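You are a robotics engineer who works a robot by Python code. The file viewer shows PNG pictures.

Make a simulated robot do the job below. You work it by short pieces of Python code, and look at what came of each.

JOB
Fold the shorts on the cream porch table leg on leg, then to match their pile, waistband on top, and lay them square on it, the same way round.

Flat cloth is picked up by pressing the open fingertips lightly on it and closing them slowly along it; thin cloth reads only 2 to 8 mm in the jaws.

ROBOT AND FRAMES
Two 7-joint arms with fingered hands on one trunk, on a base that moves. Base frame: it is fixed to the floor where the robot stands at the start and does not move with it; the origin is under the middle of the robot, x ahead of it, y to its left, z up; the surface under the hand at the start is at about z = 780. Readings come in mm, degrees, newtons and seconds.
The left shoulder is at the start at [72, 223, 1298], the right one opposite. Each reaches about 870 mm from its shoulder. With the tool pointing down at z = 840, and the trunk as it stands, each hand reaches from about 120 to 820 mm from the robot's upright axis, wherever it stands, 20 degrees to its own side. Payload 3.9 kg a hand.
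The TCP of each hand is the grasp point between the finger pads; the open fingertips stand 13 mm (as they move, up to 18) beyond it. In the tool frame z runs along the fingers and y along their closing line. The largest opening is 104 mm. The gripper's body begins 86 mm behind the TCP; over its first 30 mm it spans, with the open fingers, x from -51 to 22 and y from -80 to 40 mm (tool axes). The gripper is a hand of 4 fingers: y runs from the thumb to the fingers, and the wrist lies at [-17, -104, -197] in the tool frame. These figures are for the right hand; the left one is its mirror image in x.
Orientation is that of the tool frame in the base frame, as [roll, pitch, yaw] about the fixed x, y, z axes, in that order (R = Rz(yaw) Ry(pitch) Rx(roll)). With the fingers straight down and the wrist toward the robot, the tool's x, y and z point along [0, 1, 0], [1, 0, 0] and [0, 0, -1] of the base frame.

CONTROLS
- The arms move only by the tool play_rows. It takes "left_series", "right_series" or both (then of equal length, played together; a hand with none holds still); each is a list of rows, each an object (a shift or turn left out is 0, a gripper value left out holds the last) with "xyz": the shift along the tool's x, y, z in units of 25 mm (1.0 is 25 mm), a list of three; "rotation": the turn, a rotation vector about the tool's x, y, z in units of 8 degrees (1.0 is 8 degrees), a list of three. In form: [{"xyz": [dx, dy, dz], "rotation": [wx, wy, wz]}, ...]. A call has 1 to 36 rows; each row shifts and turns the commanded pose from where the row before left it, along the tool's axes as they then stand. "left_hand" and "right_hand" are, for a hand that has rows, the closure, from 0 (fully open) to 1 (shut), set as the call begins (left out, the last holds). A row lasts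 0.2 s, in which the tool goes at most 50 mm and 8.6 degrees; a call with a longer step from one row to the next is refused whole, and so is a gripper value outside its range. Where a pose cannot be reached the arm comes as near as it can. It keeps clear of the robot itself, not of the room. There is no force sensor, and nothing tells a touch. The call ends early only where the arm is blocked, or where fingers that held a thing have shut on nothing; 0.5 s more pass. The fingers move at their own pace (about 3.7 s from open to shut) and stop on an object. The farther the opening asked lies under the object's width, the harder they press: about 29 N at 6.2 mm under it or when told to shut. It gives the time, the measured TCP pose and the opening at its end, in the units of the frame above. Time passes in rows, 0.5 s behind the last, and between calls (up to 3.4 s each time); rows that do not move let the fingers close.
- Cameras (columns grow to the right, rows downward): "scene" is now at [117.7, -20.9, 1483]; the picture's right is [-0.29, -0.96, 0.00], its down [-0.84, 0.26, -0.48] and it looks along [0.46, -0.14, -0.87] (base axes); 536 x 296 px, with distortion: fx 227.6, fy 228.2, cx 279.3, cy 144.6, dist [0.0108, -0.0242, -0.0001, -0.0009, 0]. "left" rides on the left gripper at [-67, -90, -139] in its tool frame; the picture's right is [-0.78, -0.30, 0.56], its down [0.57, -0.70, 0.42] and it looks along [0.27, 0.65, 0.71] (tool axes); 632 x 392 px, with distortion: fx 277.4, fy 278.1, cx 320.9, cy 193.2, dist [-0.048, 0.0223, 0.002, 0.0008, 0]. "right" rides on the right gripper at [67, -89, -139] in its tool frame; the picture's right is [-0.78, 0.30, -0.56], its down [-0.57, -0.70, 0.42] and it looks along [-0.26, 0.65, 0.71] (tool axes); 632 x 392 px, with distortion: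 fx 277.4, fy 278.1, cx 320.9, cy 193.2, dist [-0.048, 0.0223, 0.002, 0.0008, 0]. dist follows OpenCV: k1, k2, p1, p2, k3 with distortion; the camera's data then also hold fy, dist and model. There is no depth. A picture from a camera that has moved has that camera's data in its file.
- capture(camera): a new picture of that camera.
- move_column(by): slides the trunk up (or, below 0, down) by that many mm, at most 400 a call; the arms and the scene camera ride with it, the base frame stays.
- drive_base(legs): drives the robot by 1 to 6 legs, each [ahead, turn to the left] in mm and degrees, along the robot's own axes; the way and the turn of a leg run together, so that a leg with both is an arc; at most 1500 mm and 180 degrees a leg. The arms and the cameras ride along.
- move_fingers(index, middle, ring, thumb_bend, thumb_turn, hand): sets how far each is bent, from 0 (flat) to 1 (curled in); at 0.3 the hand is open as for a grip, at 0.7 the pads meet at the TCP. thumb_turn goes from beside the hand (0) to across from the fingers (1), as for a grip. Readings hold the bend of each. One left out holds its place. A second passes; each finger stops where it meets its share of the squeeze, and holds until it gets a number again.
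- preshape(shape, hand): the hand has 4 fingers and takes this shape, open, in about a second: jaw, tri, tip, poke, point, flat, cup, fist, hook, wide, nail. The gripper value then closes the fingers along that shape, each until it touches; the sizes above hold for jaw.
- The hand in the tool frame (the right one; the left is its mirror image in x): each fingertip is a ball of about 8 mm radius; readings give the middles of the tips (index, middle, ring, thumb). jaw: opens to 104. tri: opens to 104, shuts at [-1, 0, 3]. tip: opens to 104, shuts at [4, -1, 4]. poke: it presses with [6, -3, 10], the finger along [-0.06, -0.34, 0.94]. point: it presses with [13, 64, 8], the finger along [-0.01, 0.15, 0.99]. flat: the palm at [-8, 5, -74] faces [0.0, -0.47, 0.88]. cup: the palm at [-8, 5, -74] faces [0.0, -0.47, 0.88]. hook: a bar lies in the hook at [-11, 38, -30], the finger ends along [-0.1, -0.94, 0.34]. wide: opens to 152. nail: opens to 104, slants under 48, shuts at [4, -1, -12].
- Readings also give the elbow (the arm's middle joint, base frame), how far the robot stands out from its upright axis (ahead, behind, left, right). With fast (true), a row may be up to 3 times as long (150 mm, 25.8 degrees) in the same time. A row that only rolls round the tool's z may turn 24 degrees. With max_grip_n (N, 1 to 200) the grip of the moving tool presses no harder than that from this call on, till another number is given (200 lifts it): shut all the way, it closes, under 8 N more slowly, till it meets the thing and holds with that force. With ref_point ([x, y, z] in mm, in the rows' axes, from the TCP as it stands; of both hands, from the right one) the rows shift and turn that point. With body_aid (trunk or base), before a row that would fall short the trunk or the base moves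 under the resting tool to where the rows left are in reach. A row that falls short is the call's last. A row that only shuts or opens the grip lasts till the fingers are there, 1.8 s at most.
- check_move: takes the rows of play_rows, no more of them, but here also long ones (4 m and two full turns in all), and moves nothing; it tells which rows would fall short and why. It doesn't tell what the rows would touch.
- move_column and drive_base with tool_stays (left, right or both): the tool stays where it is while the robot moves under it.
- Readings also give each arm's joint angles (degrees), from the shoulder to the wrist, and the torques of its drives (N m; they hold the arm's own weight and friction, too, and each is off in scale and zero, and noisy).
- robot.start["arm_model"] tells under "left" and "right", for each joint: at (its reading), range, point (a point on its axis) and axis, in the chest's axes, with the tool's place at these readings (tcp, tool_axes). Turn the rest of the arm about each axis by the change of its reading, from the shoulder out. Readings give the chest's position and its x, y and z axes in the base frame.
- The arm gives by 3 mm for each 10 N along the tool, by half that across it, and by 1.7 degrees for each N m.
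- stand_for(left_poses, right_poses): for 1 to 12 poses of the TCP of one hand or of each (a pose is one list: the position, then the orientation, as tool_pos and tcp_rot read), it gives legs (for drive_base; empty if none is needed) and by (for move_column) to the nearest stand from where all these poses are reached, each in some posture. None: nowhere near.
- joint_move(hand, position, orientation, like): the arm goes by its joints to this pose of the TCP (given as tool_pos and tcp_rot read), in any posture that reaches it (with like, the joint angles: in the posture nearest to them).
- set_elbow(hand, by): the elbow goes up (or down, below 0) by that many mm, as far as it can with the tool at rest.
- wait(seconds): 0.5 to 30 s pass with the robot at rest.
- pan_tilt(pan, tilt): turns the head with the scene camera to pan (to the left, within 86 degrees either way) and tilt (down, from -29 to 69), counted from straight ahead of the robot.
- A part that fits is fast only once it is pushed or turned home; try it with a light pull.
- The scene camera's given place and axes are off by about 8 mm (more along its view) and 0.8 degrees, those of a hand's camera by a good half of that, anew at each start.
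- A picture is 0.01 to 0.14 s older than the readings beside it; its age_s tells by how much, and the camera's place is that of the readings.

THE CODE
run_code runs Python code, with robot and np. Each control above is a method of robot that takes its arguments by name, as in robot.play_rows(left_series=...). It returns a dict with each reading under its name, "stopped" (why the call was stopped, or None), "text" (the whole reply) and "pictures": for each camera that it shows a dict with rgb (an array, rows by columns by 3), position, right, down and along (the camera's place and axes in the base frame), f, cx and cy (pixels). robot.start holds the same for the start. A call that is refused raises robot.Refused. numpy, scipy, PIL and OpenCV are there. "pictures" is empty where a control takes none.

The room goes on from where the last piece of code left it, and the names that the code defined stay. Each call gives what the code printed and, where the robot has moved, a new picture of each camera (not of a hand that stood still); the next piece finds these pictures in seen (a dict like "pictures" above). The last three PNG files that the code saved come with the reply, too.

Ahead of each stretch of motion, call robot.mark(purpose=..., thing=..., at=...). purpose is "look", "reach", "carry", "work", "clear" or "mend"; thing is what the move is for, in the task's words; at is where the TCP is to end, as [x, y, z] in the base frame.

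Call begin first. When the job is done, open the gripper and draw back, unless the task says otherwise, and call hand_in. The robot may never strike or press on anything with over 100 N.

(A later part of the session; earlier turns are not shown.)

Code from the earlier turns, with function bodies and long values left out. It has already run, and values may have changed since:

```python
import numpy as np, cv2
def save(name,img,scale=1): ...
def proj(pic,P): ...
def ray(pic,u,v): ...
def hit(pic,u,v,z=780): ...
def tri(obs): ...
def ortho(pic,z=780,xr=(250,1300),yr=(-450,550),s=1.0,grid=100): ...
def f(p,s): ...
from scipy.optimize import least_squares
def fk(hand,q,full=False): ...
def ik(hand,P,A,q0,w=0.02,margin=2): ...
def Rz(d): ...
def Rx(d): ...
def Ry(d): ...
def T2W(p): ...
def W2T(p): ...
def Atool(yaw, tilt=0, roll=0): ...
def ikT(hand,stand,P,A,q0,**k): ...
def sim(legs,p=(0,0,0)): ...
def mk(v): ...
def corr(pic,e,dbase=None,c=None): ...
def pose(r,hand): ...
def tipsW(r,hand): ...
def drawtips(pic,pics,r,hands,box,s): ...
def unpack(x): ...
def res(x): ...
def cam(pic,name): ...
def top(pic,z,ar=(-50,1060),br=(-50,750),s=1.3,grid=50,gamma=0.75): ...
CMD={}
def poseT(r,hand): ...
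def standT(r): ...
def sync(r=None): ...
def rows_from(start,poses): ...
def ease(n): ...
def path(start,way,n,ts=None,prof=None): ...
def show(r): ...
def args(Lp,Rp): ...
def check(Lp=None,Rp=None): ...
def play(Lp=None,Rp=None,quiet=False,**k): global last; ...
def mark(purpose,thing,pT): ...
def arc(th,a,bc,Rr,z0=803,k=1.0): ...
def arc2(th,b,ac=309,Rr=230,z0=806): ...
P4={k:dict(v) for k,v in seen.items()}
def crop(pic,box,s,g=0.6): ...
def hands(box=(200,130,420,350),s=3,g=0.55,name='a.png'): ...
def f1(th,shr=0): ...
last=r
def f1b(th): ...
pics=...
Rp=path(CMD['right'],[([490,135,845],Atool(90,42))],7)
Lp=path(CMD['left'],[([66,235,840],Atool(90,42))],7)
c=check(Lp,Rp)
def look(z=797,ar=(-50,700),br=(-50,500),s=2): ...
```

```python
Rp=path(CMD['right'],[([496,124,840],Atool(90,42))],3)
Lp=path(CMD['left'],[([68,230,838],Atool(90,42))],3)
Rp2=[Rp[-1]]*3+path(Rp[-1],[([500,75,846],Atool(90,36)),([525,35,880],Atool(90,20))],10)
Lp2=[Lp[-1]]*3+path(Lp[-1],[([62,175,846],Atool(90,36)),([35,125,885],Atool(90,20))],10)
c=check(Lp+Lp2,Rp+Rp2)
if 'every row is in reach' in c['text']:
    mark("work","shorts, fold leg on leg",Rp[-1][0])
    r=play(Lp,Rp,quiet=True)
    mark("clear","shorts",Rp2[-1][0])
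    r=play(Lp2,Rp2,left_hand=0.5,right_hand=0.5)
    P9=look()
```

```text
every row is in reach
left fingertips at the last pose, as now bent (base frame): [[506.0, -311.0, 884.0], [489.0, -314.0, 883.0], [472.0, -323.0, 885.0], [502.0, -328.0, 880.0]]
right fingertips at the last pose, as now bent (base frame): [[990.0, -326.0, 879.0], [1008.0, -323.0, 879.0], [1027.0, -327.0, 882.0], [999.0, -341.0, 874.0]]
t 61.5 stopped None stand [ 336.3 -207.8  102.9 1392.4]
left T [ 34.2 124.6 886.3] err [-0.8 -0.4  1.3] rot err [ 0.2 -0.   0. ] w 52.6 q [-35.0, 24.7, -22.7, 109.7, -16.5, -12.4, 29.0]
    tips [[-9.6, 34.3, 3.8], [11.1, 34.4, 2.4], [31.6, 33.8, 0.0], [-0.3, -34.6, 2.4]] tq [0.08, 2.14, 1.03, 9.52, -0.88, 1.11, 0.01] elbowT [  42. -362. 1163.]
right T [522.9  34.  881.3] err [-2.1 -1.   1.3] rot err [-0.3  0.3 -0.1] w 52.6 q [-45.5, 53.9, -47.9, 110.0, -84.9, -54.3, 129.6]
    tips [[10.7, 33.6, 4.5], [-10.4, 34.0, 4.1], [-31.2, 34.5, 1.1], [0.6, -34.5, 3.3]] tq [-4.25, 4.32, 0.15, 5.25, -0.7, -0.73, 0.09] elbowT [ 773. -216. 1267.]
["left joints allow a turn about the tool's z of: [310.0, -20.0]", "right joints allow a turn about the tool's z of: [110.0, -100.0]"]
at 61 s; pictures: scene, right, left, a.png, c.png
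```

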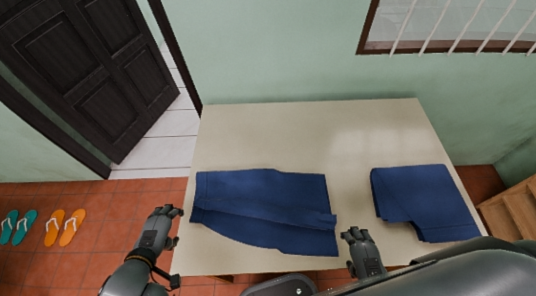

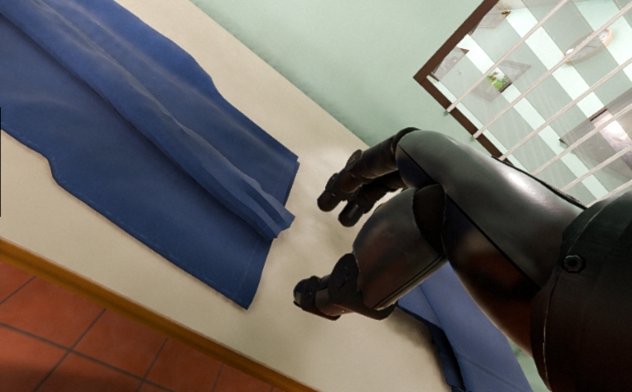

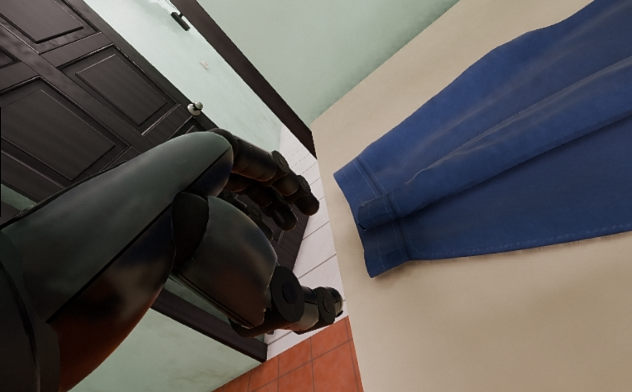

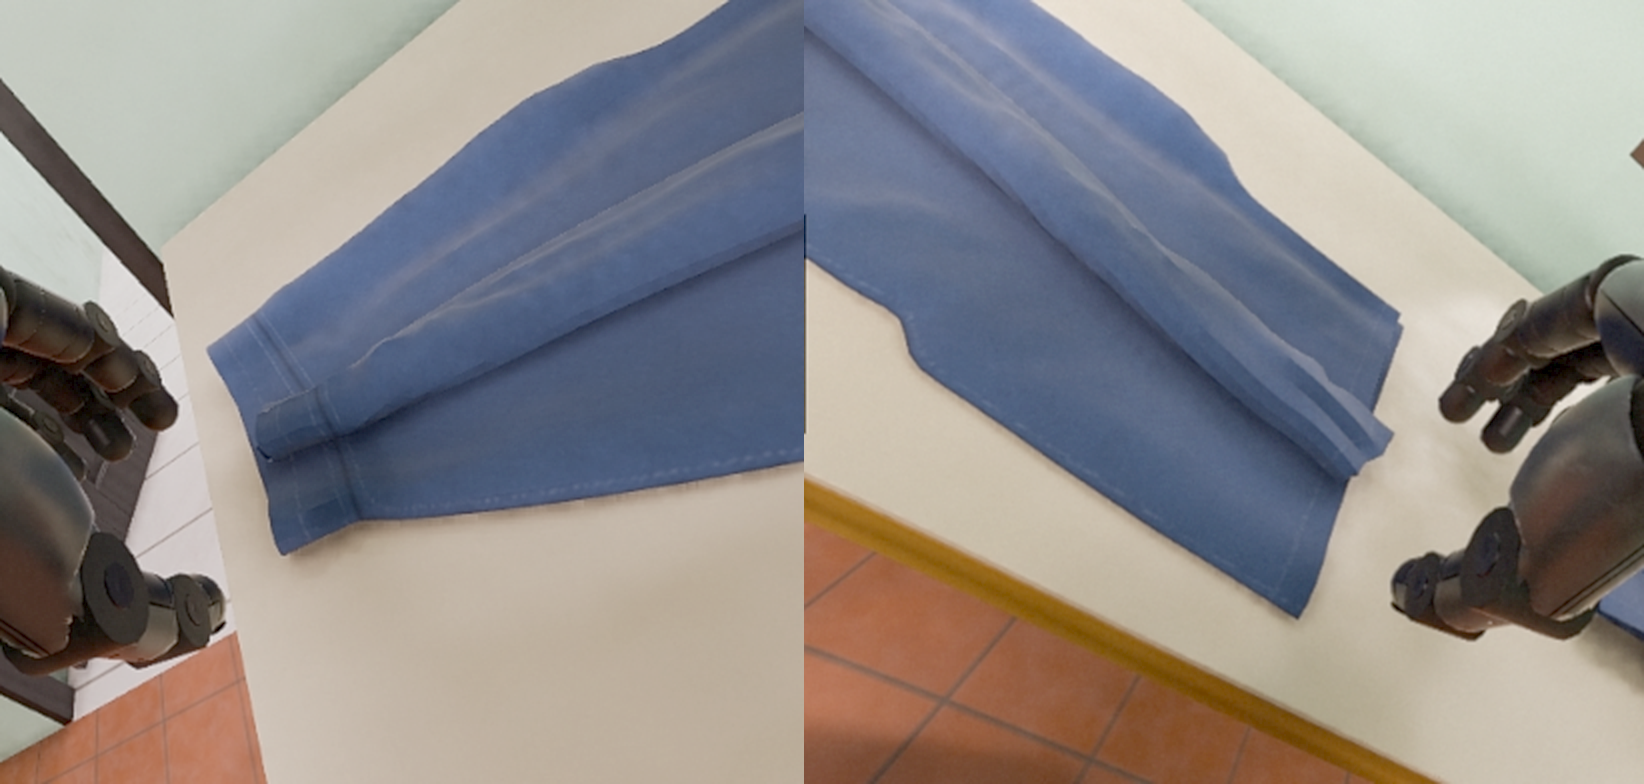

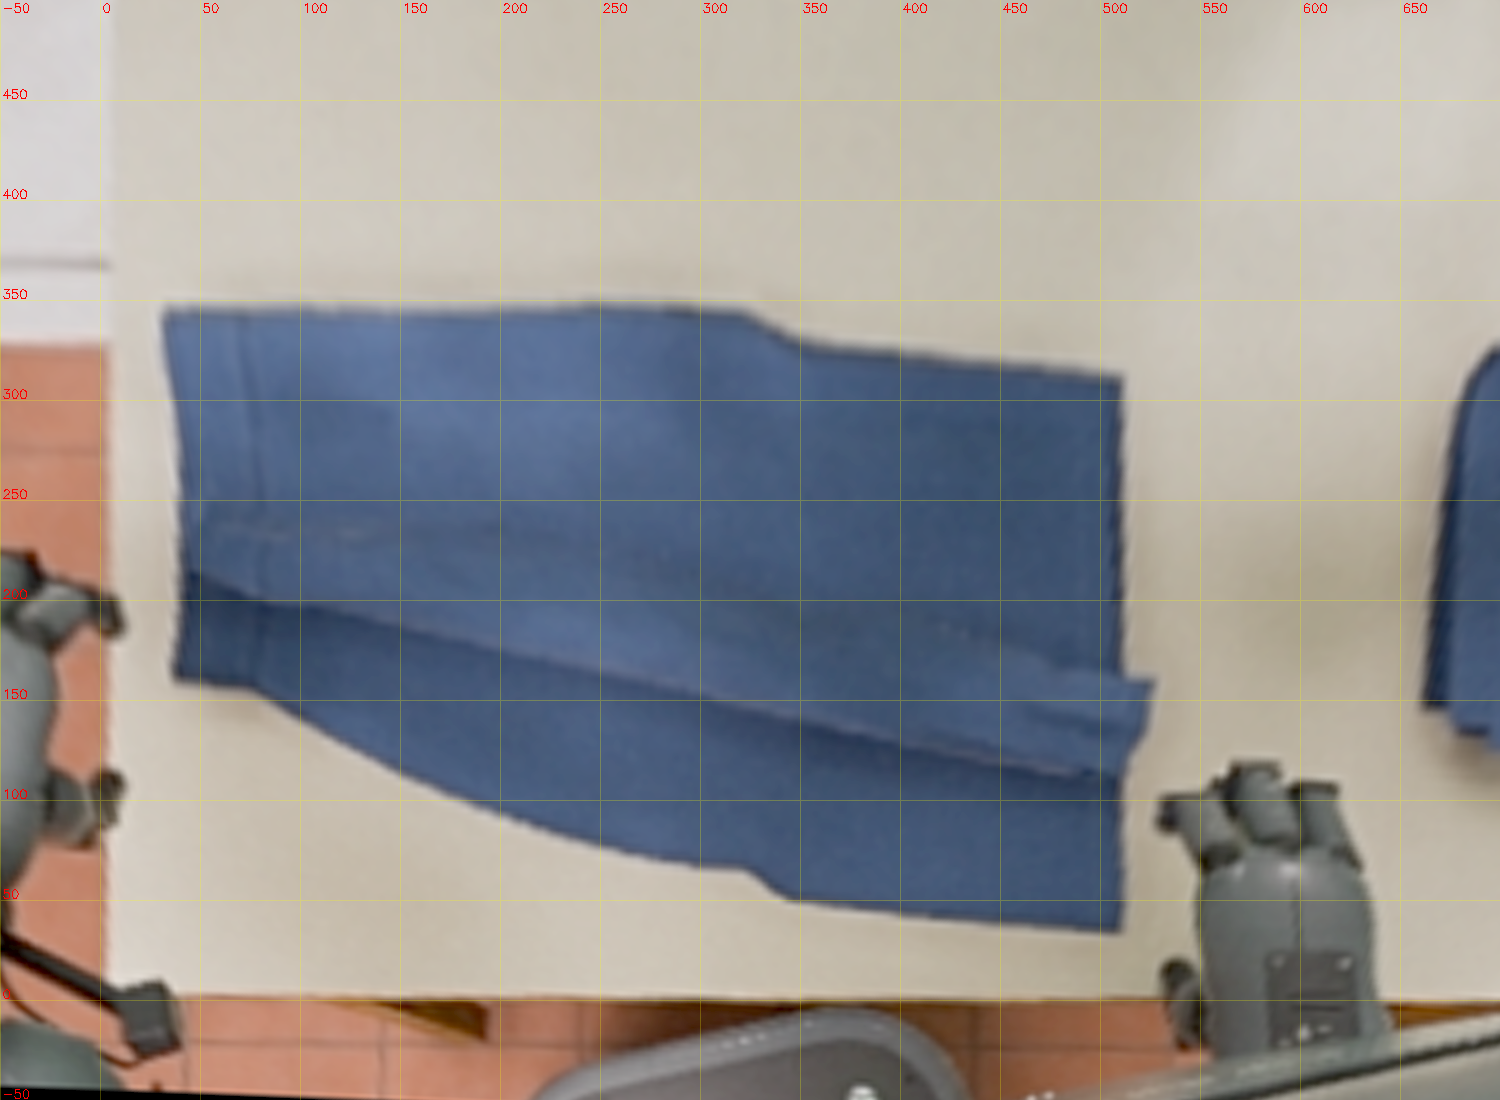

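```python
def camc(P,name):
    c=cam(P[name],name)
    if name=='right': c['position']=c['position']+np.array([0,0,8.])
    if name=='left': c['position']=c['position']+np.array([0,0,-2.])
    return c
def enh(im,lo=30,hi=150):
    g=im.astype(float).mean(2); return (np.clip((g-lo)/(hi-lo),0,1)[...,None].repeat(3,2)*255).astype(np.uint8)
save('a.png',top(camc(P9,'left'),808,(0,550),(0,400),2.6,gamma=0.6))
save('b.png',top(camc(P9,'right'),808,(0,550),(0,400),2.6,gamma=0.6))
save('c.png',np.hstack([crop(P9['left'],(320,120,480,290),5,0.55),crop(P9['right'],(150,120,310,290),5,0.55)]))
```

```text
at 61 s; pictures: a.png, b.png, c.png
```

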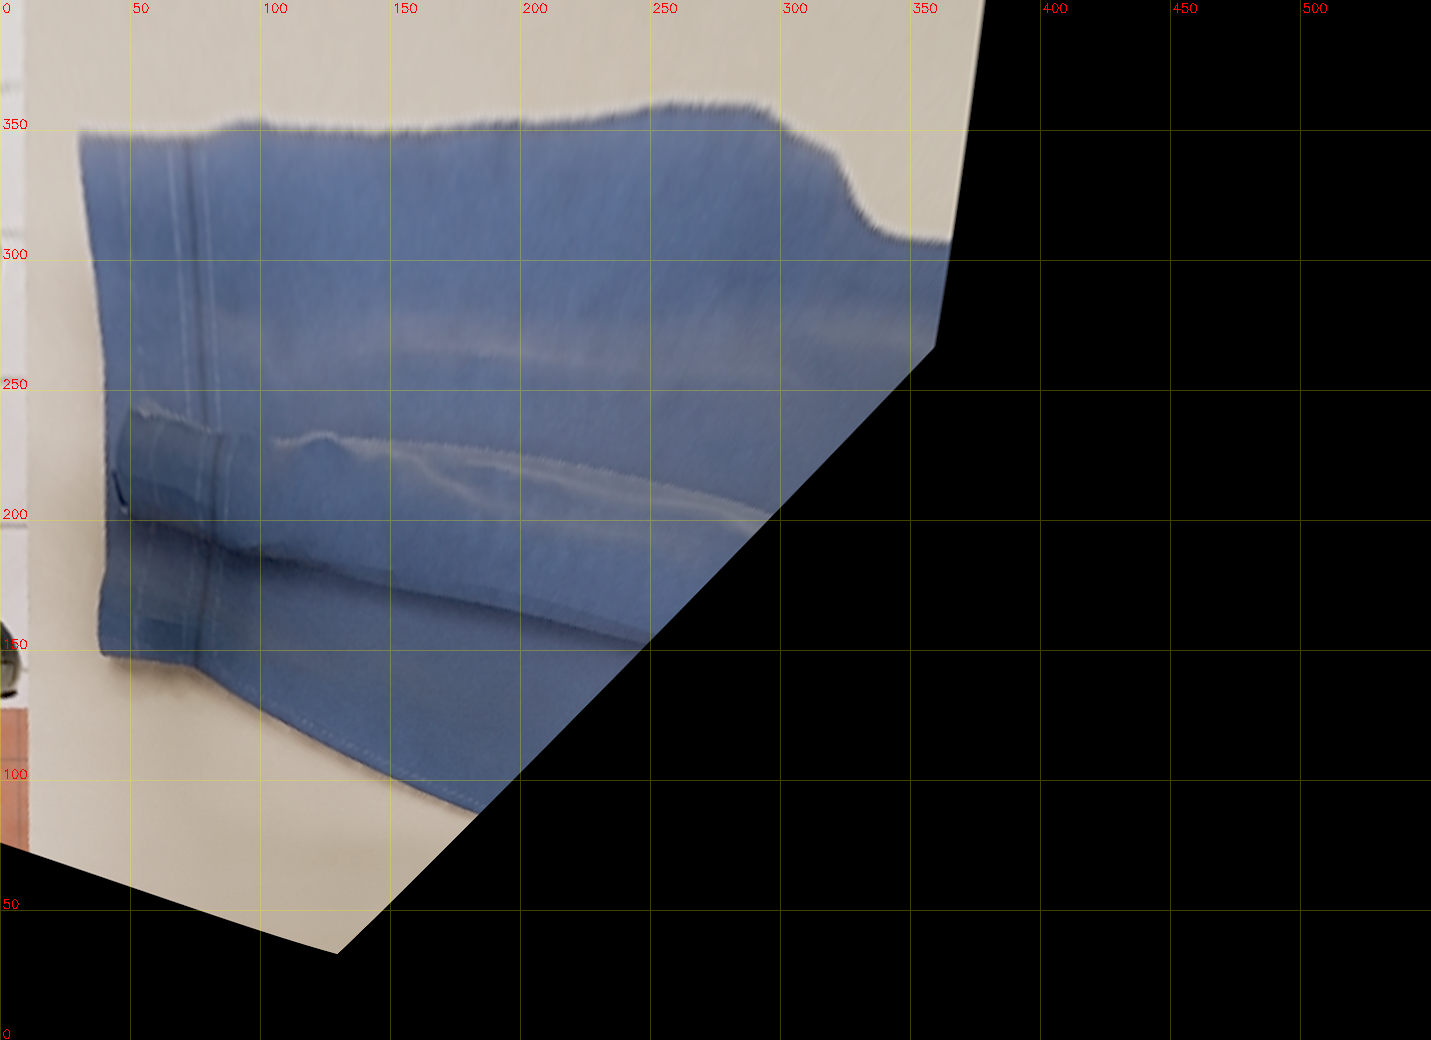

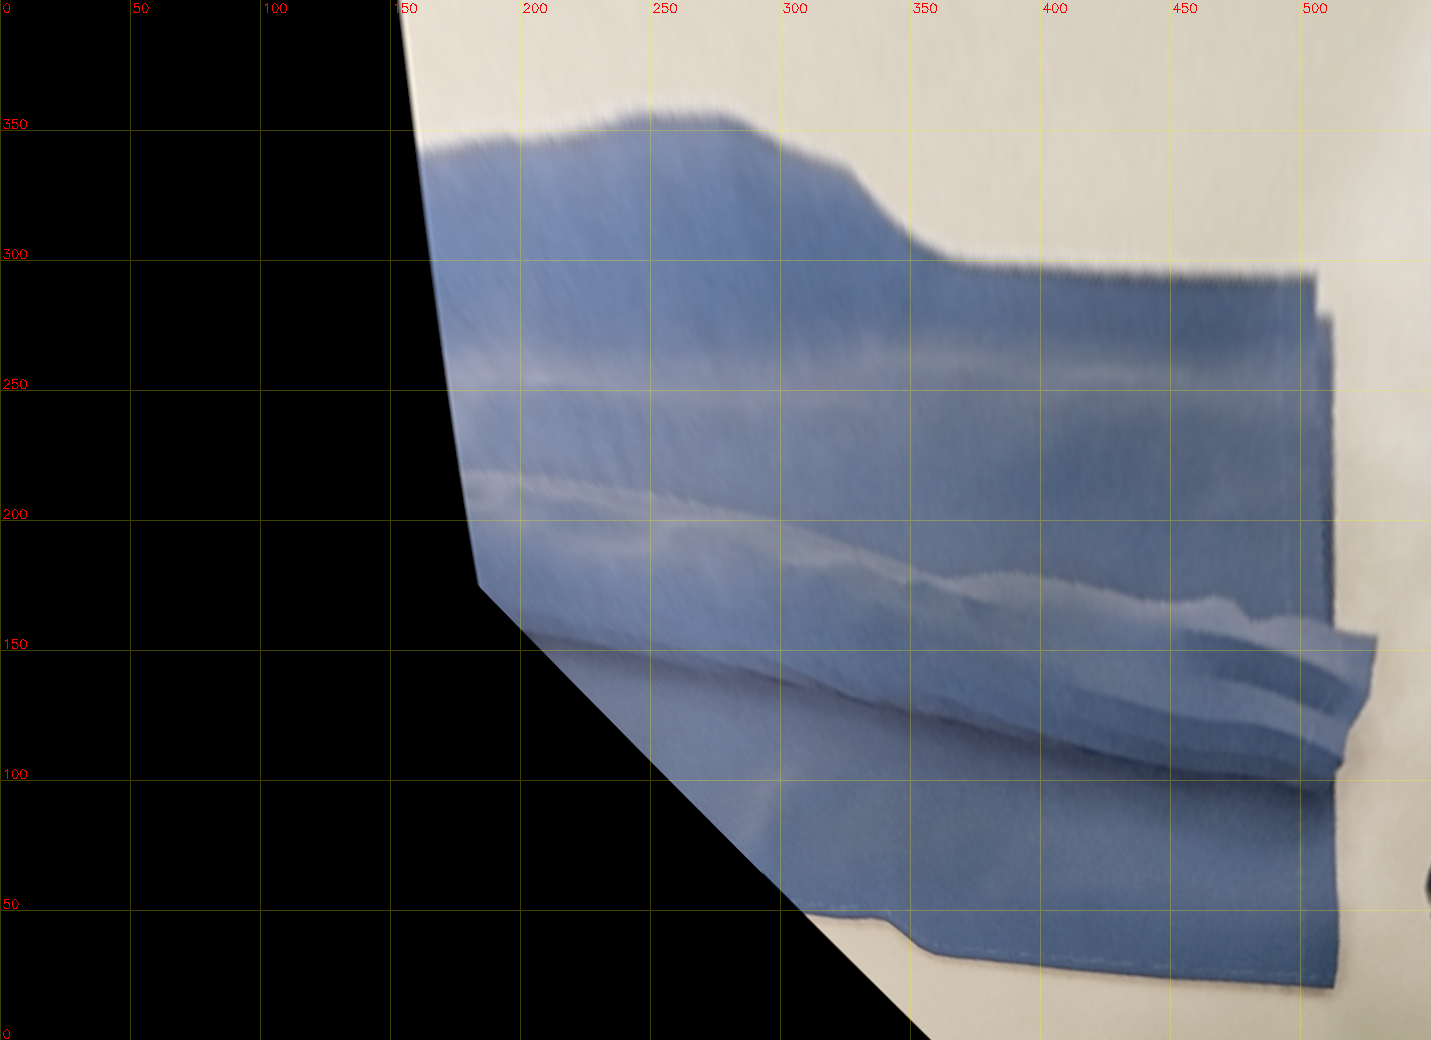

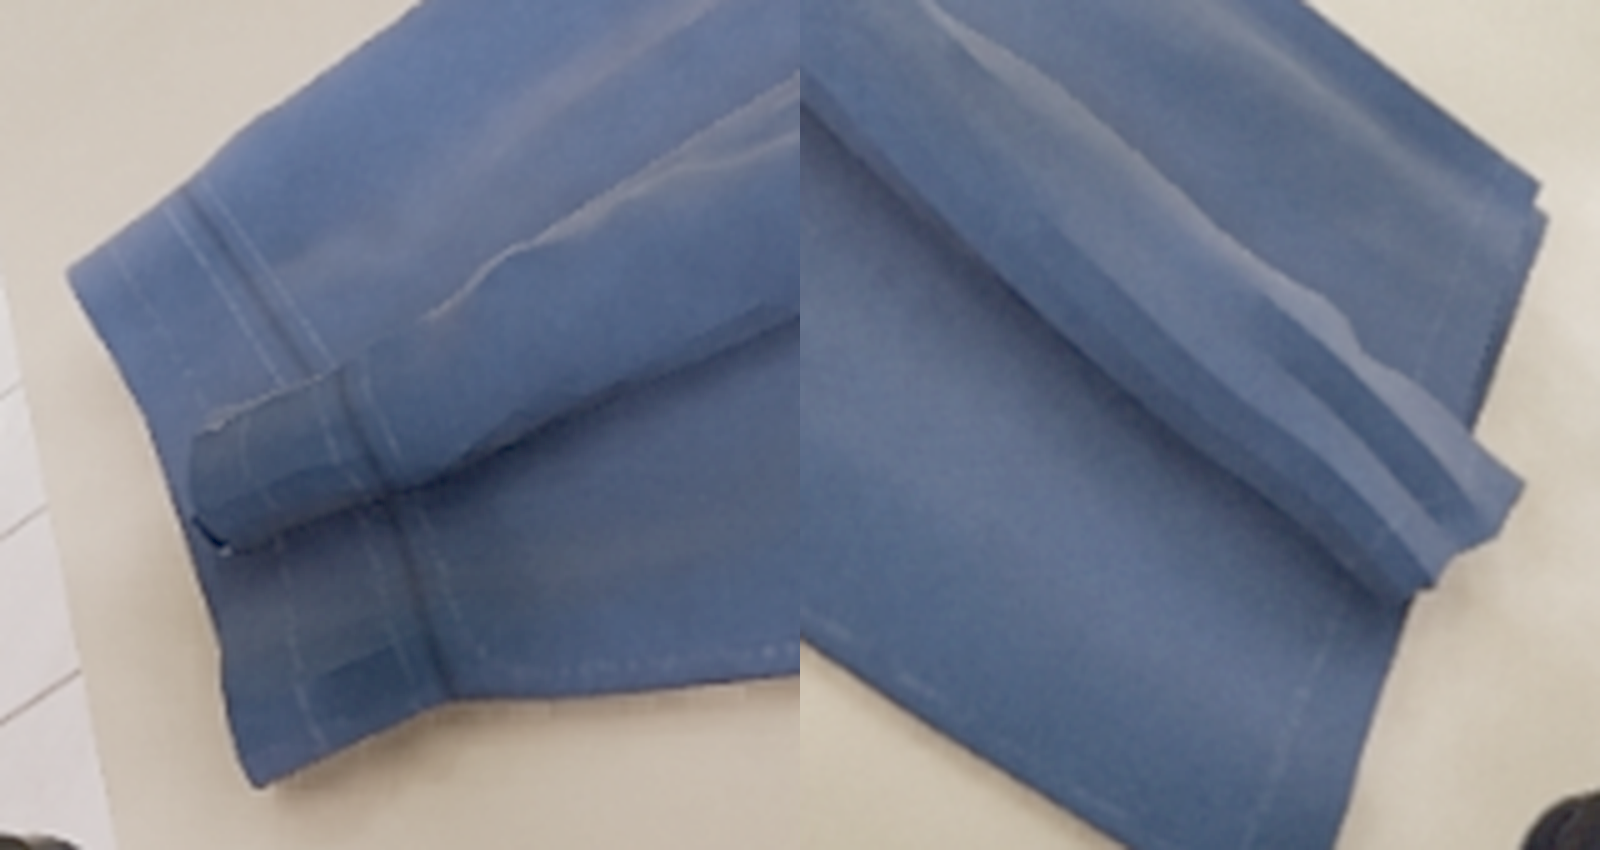

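```python
def offset(c,pts):
    def res(d):
        q=dict(c); q['position']=c['position']+d
        return np.r_[np.concatenate([proj(q,np.array(X))-np.array(uv) for X,uv in pts]),d[:2]/3,d[2]/10]
    s=least_squares(res,np.zeros(3)); return s.x.round(1),s.fun.round(1)
def zc(p,box,s): return (box[0]+(p[0]+.5)/s-.5,box[1]+(p[1]+.5)/s-.5)
print('left',offset(cam(P9['left'],'left'),[((36.6,156.1,796.9),zc((258,788),(320,120),5)),((3.3,697.4,788.8),zc((163,247),(230,0),2))]))
print('right',offset(cam(P9['right'],'right'),[((512.7,34,795.7),zc((1298-804,618),(0,0),2)),((514.5,312.7,791.7),zc((1548-800,215),(150,120),5))]))
print('right at hover',hit(cam(P4['right'],'right'),337.5,241.5,788))
st=standT(last)
for b in [190,100,0,-20]:
    a=ikT('right',st,[410,b,805],Atool(90,-3),np.array([-27,44,-46,110,-34,-49,87.])); bb=ikT('left',st,[150,b+30,812],Atool(90,-3),np.array([-1,22,-34,91,2,-44,27.]))
    print(b,a[0].round(),round(a[1]),round(a[2]),'|',bb[0].round(),round(bb[1]),round(bb[2]))
```

```text
left (array([ 0.9, -0.5, -3.8]), array([ 0.1,  0.1,  0.1, -0.2,  0.3, -0.2, -0.4]))
right (array([-3. ,  5.8,  6.2]), array([-0.3, -0.9,  0.3,  0.9, -1. ,  1.9,  0.6]))
right at hover [522.68 667.94 788.  ]
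190 [-12.  32. -50.  98. -26. -54.  80.] 0 0 | [ -4.  13. -39.  87. -11. -46.  34.] 0 0
100 [-24.  32. -53. 103. -39. -55.  86.] 0 0 | [-20.  17. -40.  99. -17. -43.  34.] 0 0
0 [-34.  34. -59. 104. -54. -55.  97.] 0 0 | [-38.  20. -38. 107. -26. -35.  34.] 0 0
-20 [-35.  34. -60. 103. -57. -55. 100.] 0 0 | [-42.  19. -37. 108. -28. -33.  33.] 0 0
at 61 s; pictures: none, as the robot has not moved
```

```python
As=Atool(81,-2)
sL=np.array([156,198,811.]); sR=np.array([419,139,800.])
Lp=path(CMD['left'],[(sL+[-15,-5,50],Atool(82,2)),(sL,As)],12)
Rp=path(CMD['right'],[(sR+[12,-8,55],Atool(82,2)),(sR,As)],12)
u=np.array([np.cos(np.radians(81)),np.sin(np.radians(81)),0])
Lp2=path(Lp[-1],[(sL-160*u,As)],14); Rp2=path(Rp[-1],[(sR-168*u,As)],14)
c=check(Lp+Lp2,Rp+Rp2)
if 'every row is in reach' in c['text']:
    mark("mend","shorts, folded-back edge",sR)
    r=play(Lp,Rp,left_hand=0.0,right_hand=0.0)
    P10=look()
```

```text
every row is in reach
left fingertips at the last pose, as now bent (base frame): [[619.0, -355.0, 807.0], [598.0, -355.0, 808.0], [577.0, -355.0, 811.0], [608.0, -424.0, 811.0]]
right fingertips at the last pose, as now bent (base frame): [[867.0, -380.0, 797.0], [888.0, -380.0, 797.0], [909.0, -380.0, 800.0], [876.0, -449.0, 801.0]]
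t 64.3 stopped None stand [ 336.1 -207.6  102.9 1392.7]
left T [154.5 197.3 812. ] err [-1.5 -0.7  1. ] rot err [ 0.1  0.1 -0. ] w 103.0 q [-6.0, 19.2, -42.2, 92.1, -5.1, -42.3, 26.8]
    tips [[-12.0, 58.2, 3.0], [11.2, 59.9, 3.1], [34.8, 60.2, 0.8], [-0.1, -59.6, 0.9]] tq [4.59, -1.37, 0.93, 10.24, -1.09, 0.86, 0.06] elbowT [  31. -216. 1112.]
right T [416.5 138.6 802.4] err [-2.5 -0.4  2.4] rot err [ 0.   0.2 -0.3] w 103.0 q [-22.1, 26.5, -48.1, 99.2, -37.9, -57.3, 88.1]
    tips [[12.4, 55.8, 4.5], [-11.1, 60.8, 4.0], [-35.4, 58.6, -0.3], [0.5, -60.2, 1.1]] tq [0.83, 1.22, 1.03, 7.35, -1.05, 0.09, 0.04] elbowT [ 662. -163. 1139.]
["left joints allow a turn about the tool's z of: [220.0, -40.0]", "right joints allow a turn about the tool's z of: [70.0, -360.0]"]
at 64 s; pictures: scene, right, left, a.png, c.png
```

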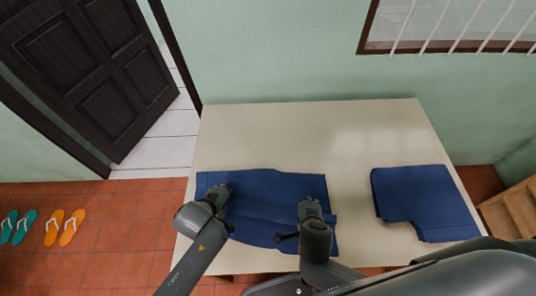

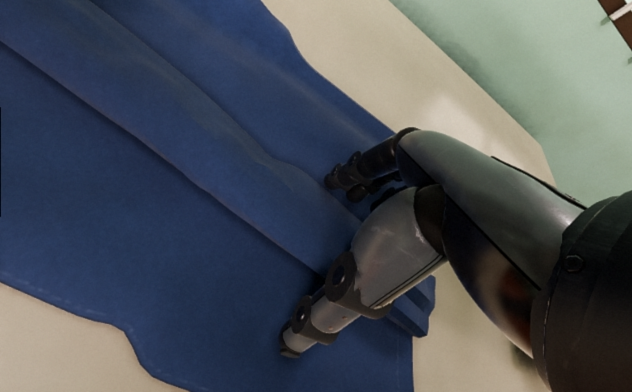

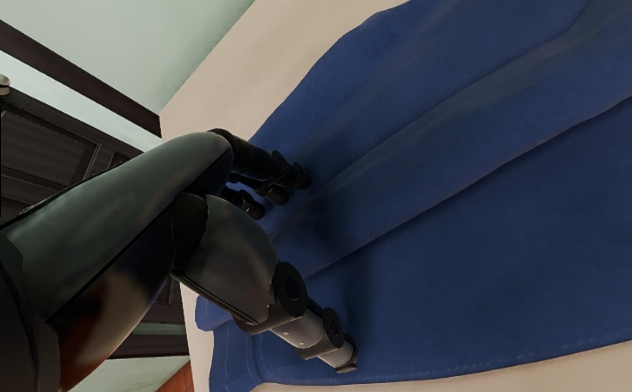

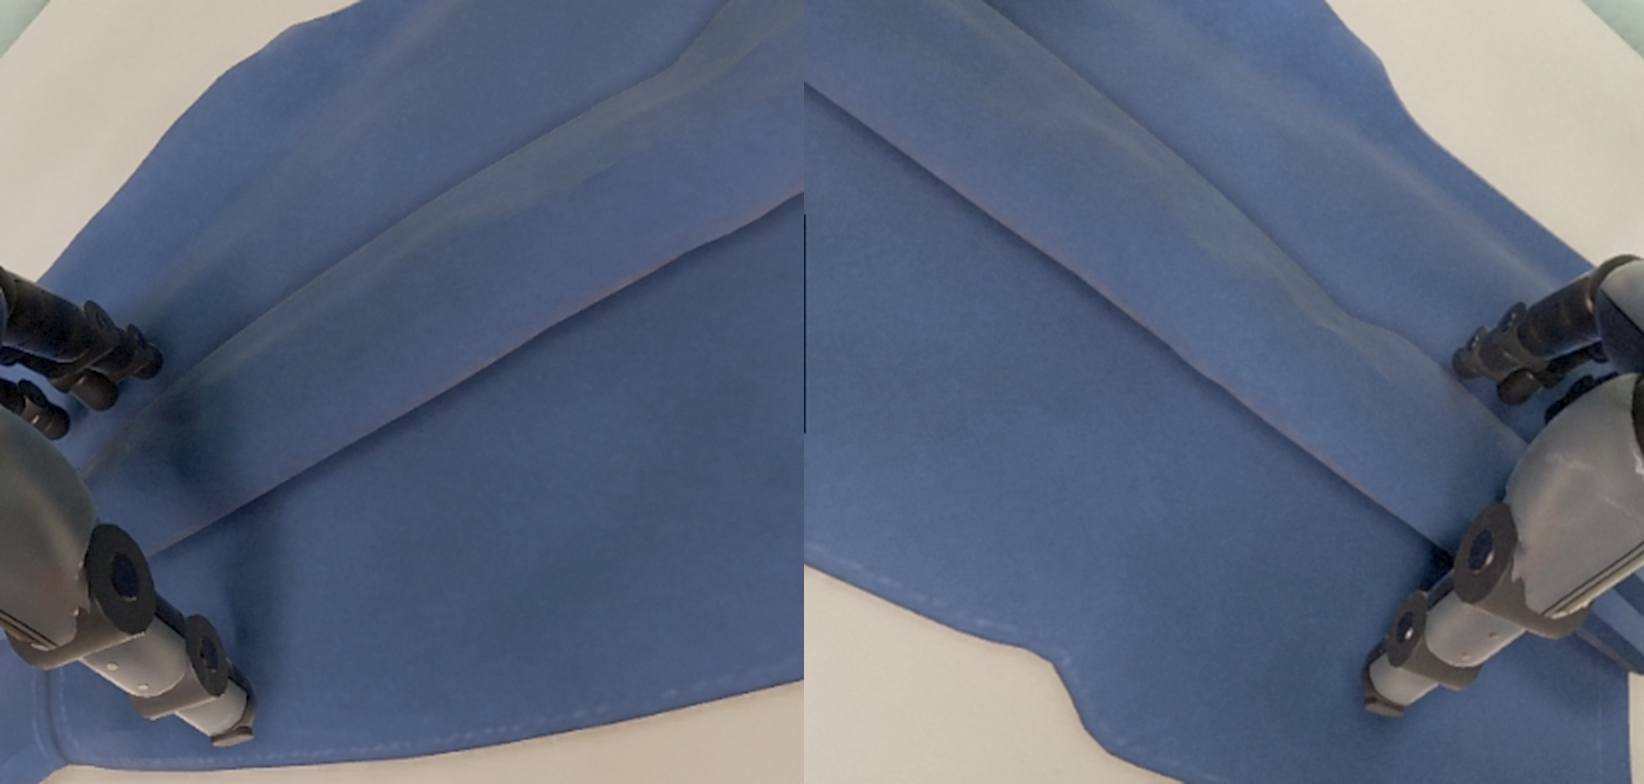

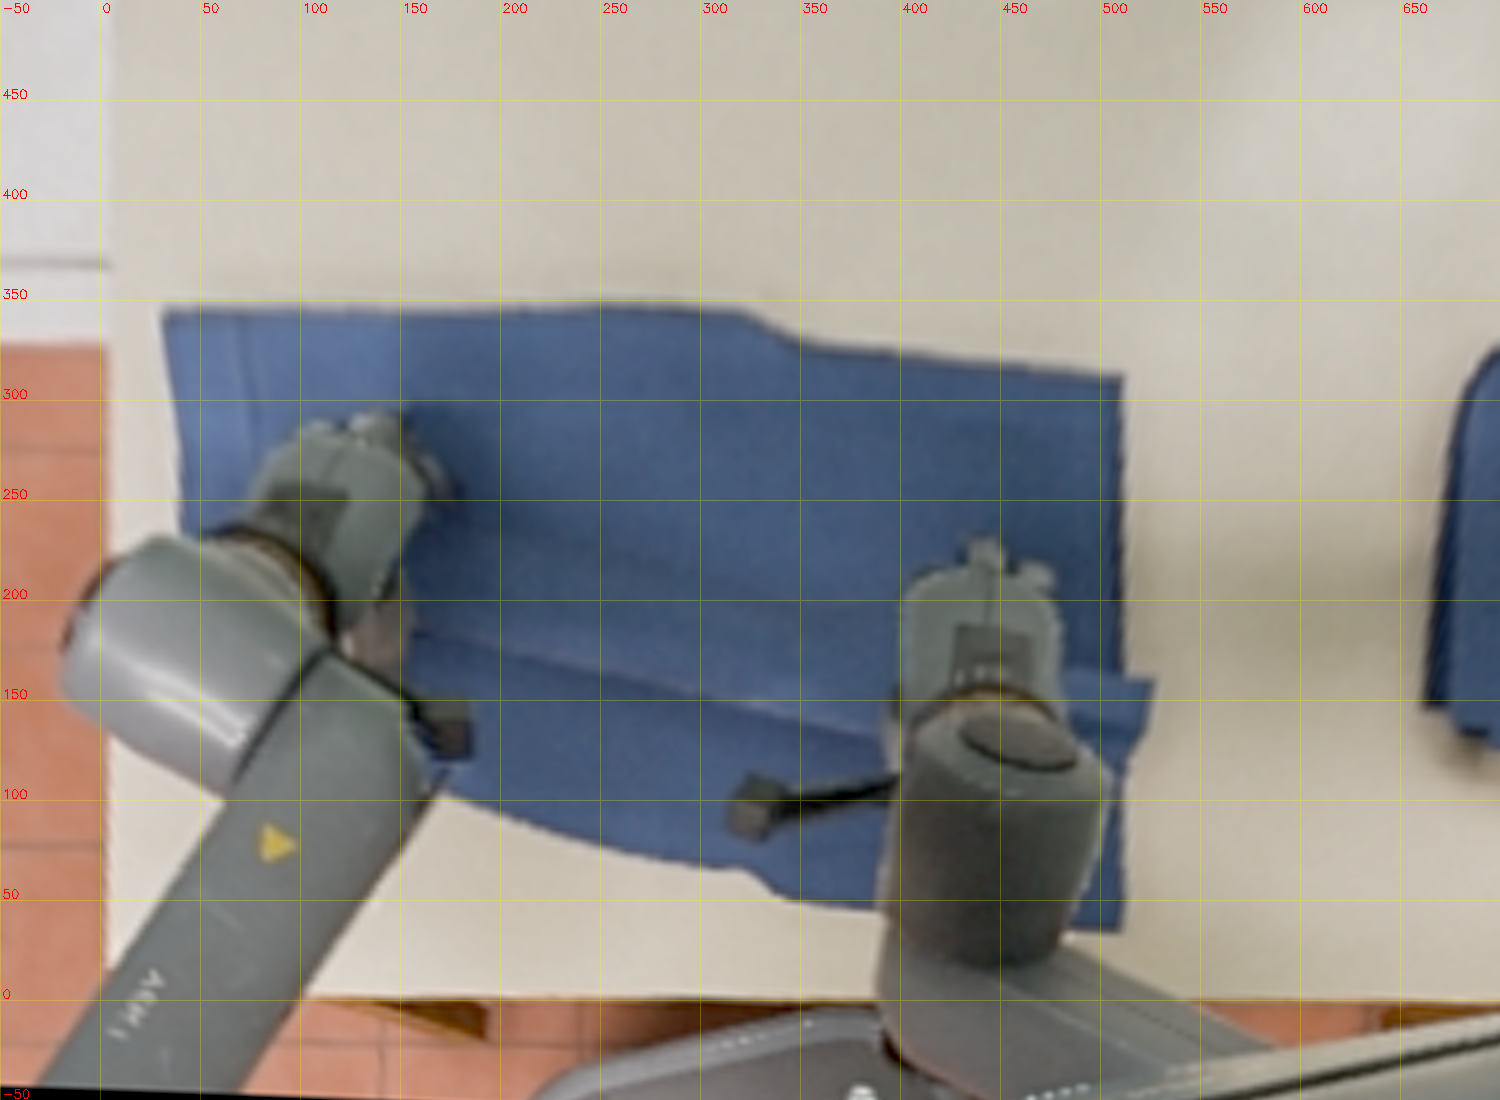

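```python
Lp=path(CMD['left'],[(sL-75*u,As)],8); Rp=path(CMD['right'],[(sR-78*u-[0,0,1],As)],8)
mark("mend","shorts, stroke out the folded-back edge",sR-168*u)
r=play(Lp,Rp)
P11=look()
```

```text
t 66.4 stopped None stand [ 336.2 -207.4  102.9 1392.1]
left T [142.5 122.8 811.7] err [-1.8 -1.1  0.7] rot err [ 0.2  0.1 -0. ] w 103.0 q [-18.3, 24.5, -41.6, 101.7, -9.8, -39.1, 27.3]
    tips [[-12.0, 58.2, 3.0], [11.2, 59.9, 3.1], [34.8, 60.2, 0.8], [-0.1, -59.6, 0.9]] tq [2.45, 0.58, 0.45, 9.48, -0.89, 0.72, 0.02] elbowT [  24. -286. 1129.]
right T [404.3  62.  801.7] err [-2.5  0.1  2.7] rot err [ 0.1  0.2 -0.1] w 103.0 q [-30.0, 26.6, -53.2, 100.7, -48.9, -58.3, 95.5]
    tips [[12.4, 55.8, 4.5], [-11.1, 60.8, 4.0], [-35.4, 59.6, -0.4], [0.5, -60.2, 1.1]] tq [-2.48, 0.19, -0.6, 6.81, -0.81, -0.17, -0.01] elbowT [ 665. -204. 1154.]
["left joints allow a turn about the tool's z of: [290.0, -40.0]", "right joints allow a turn about the tool's z of: [60.0, -360.0]"]
at 66 s; pictures: scene, right, left, a.png, c.png
```

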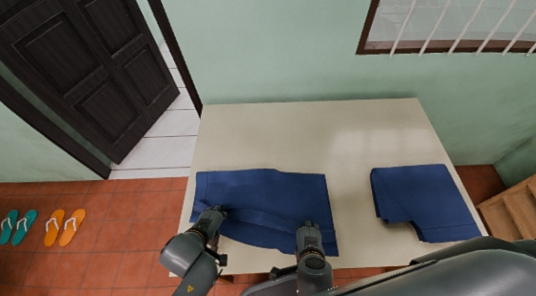

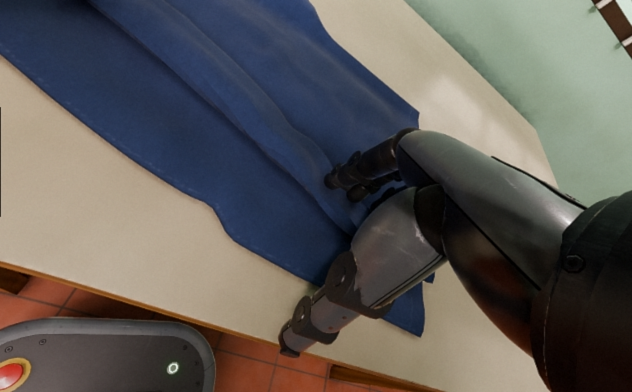

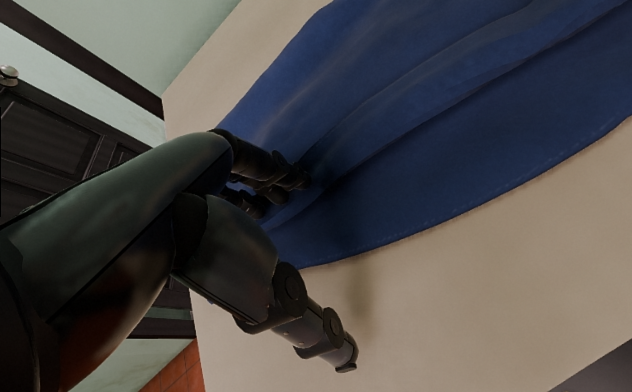

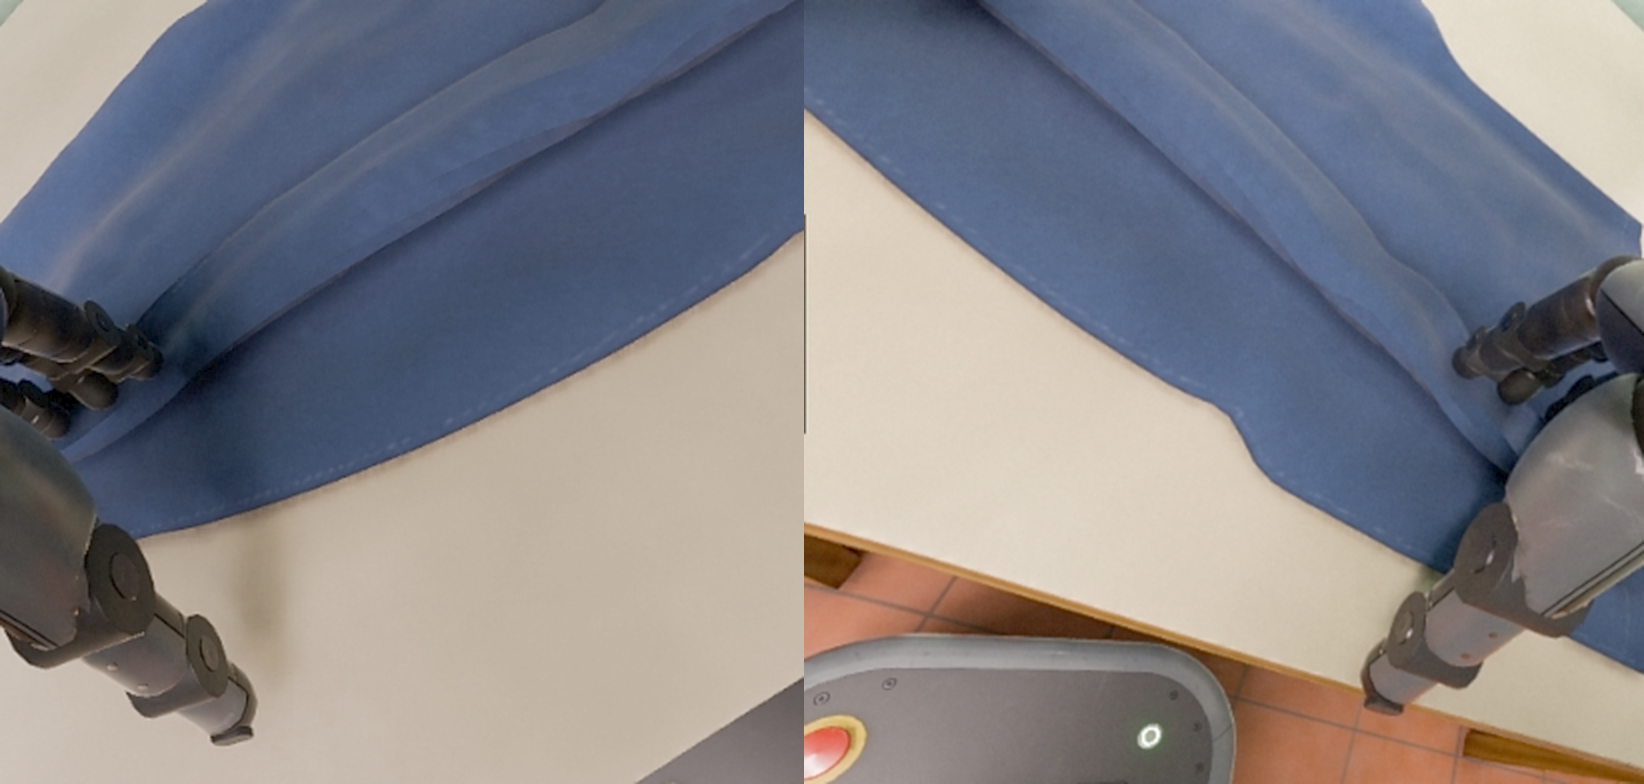

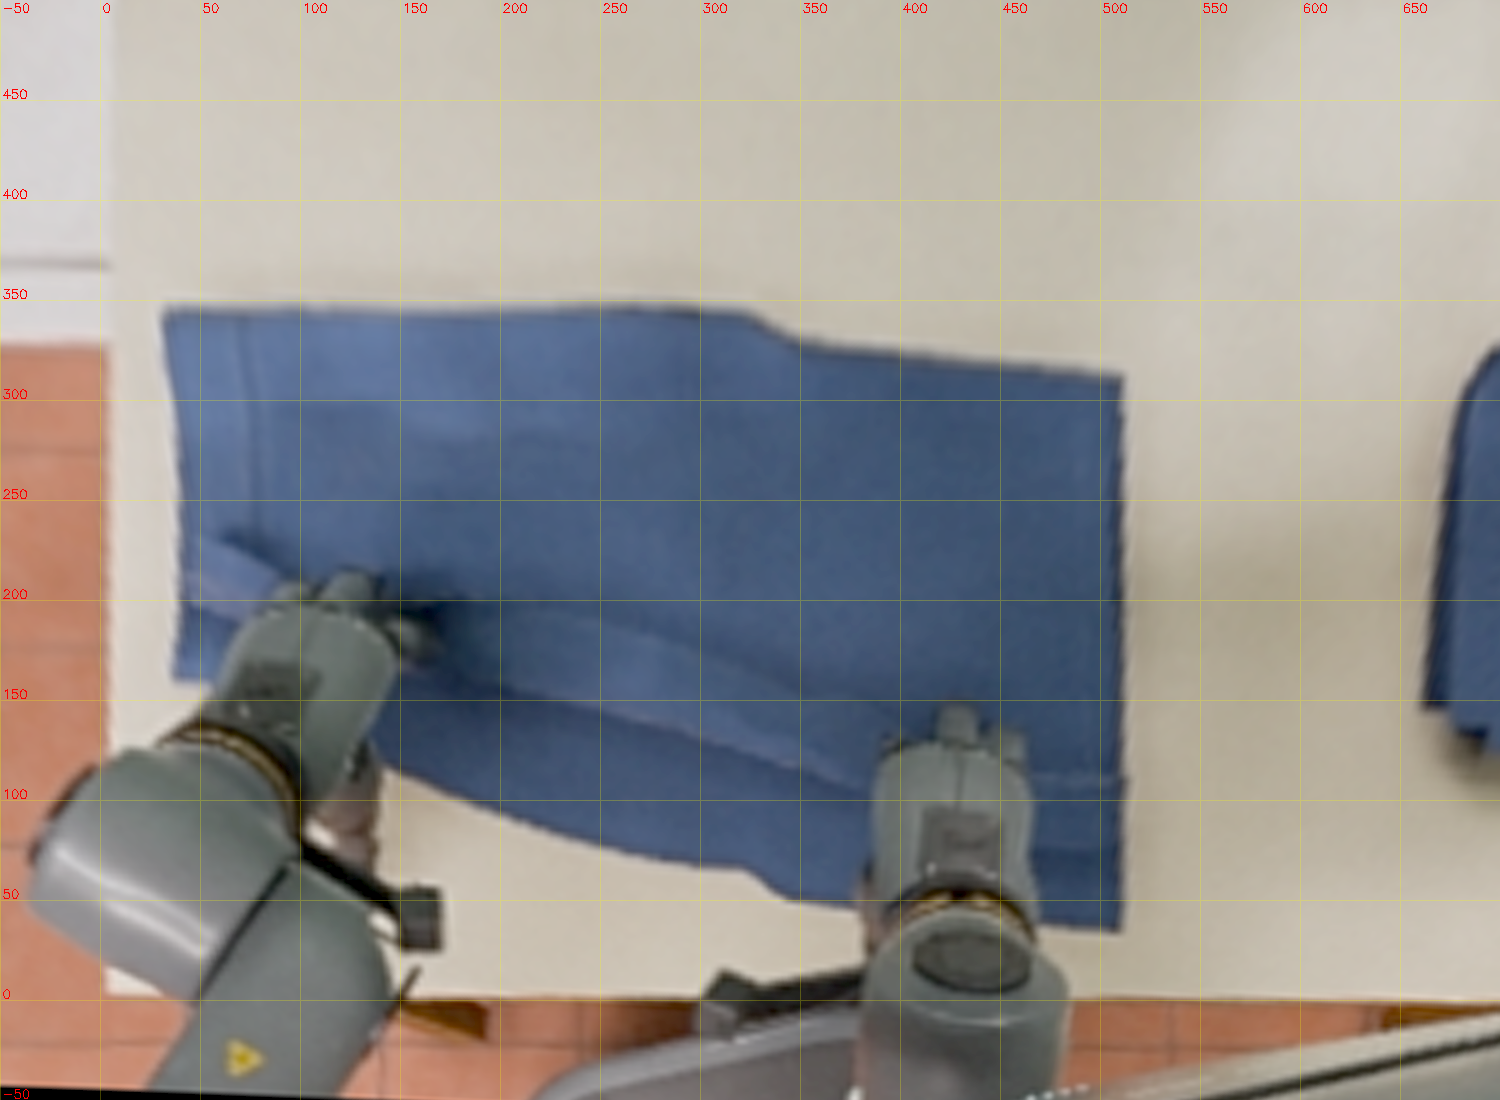

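```python
Lp=path(CMD['left'],[(sL-130*u-[0,0,2],As),(sL-168*u-[0,0,2],As),(sL-185*u+[0,0,30],As)],12)
Rp=path(CMD['right'],[(sR-135*u-[0,0,2],As),(sR-172*u-[0,0,2],As),(sR-180*u+[0,0,30],As)],12)
c=check(Lp,Rp)
if 'every row is in reach' in c['text']:
    mark("mend","shorts, stroke out the folded-back edge",Rp[-1][0])
    r=play(Lp,Rp)
    P12=look()
```

```text
every row is in reach
left fingertips at the last pose, as now bent (base frame): [[621.0, -356.0, 837.0], [598.0, -354.0, 836.0], [574.0, -354.0, 839.0], [608.0, -474.0, 843.0]]
right fingertips at the last pose, as now bent (base frame): [[865.0, -370.0, 827.0], [888.0, -366.0, 827.0], [912.0, -366.0, 830.0], [876.0, -486.0, 834.0]]
t 69.1 stopped None stand [ 336.  -207.7  102.9 1392.3]
left T [125.2  14.8 842. ] err [-1.9 -0.5  1. ] rot err [ 0.2  0.1 -0. ] w 103.0 q [-38.2, 33.4, -38.6, 116.6, -16.2, -33.5, 28.0]
    tips [[-12.0, 58.2, 3.0], [11.2, 59.9, 3.1], [34.8, 60.2, 0.8], [-0.1, -59.6, 0.9]] tq [-1.74, 2.85, 0.04, 9.55, -0.89, 0.76, 0.04] elbowT [  15. -383. 1189.]
right T [387.8 -39.7 833.3] err [-3.1 -1.   3.3] rot err [ 0.   0.2 -0.1] w 101.2 q [-40.9, 28.2, -60.7, 105.1, -62.5, -62.7, 102.8]
    tips [[11.0, 59.0, 2.1], [-11.1, 60.8, 4.0], [-35.4, 59.6, -0.4], [0.5, -60.2, 1.1]] tq [-4.74, 0.43, -2.22, 6.14, -1.08, -0.11, 0.07] elbowT [ 673. -255. 1188.]
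["left joints allow a turn about the tool's z of: [80.0, -40.0]", "right joints allow a turn about the tool's z of: [0.0, -260.0]"]
at 69 s; pictures: scene, right, left, a.png, c.png
```

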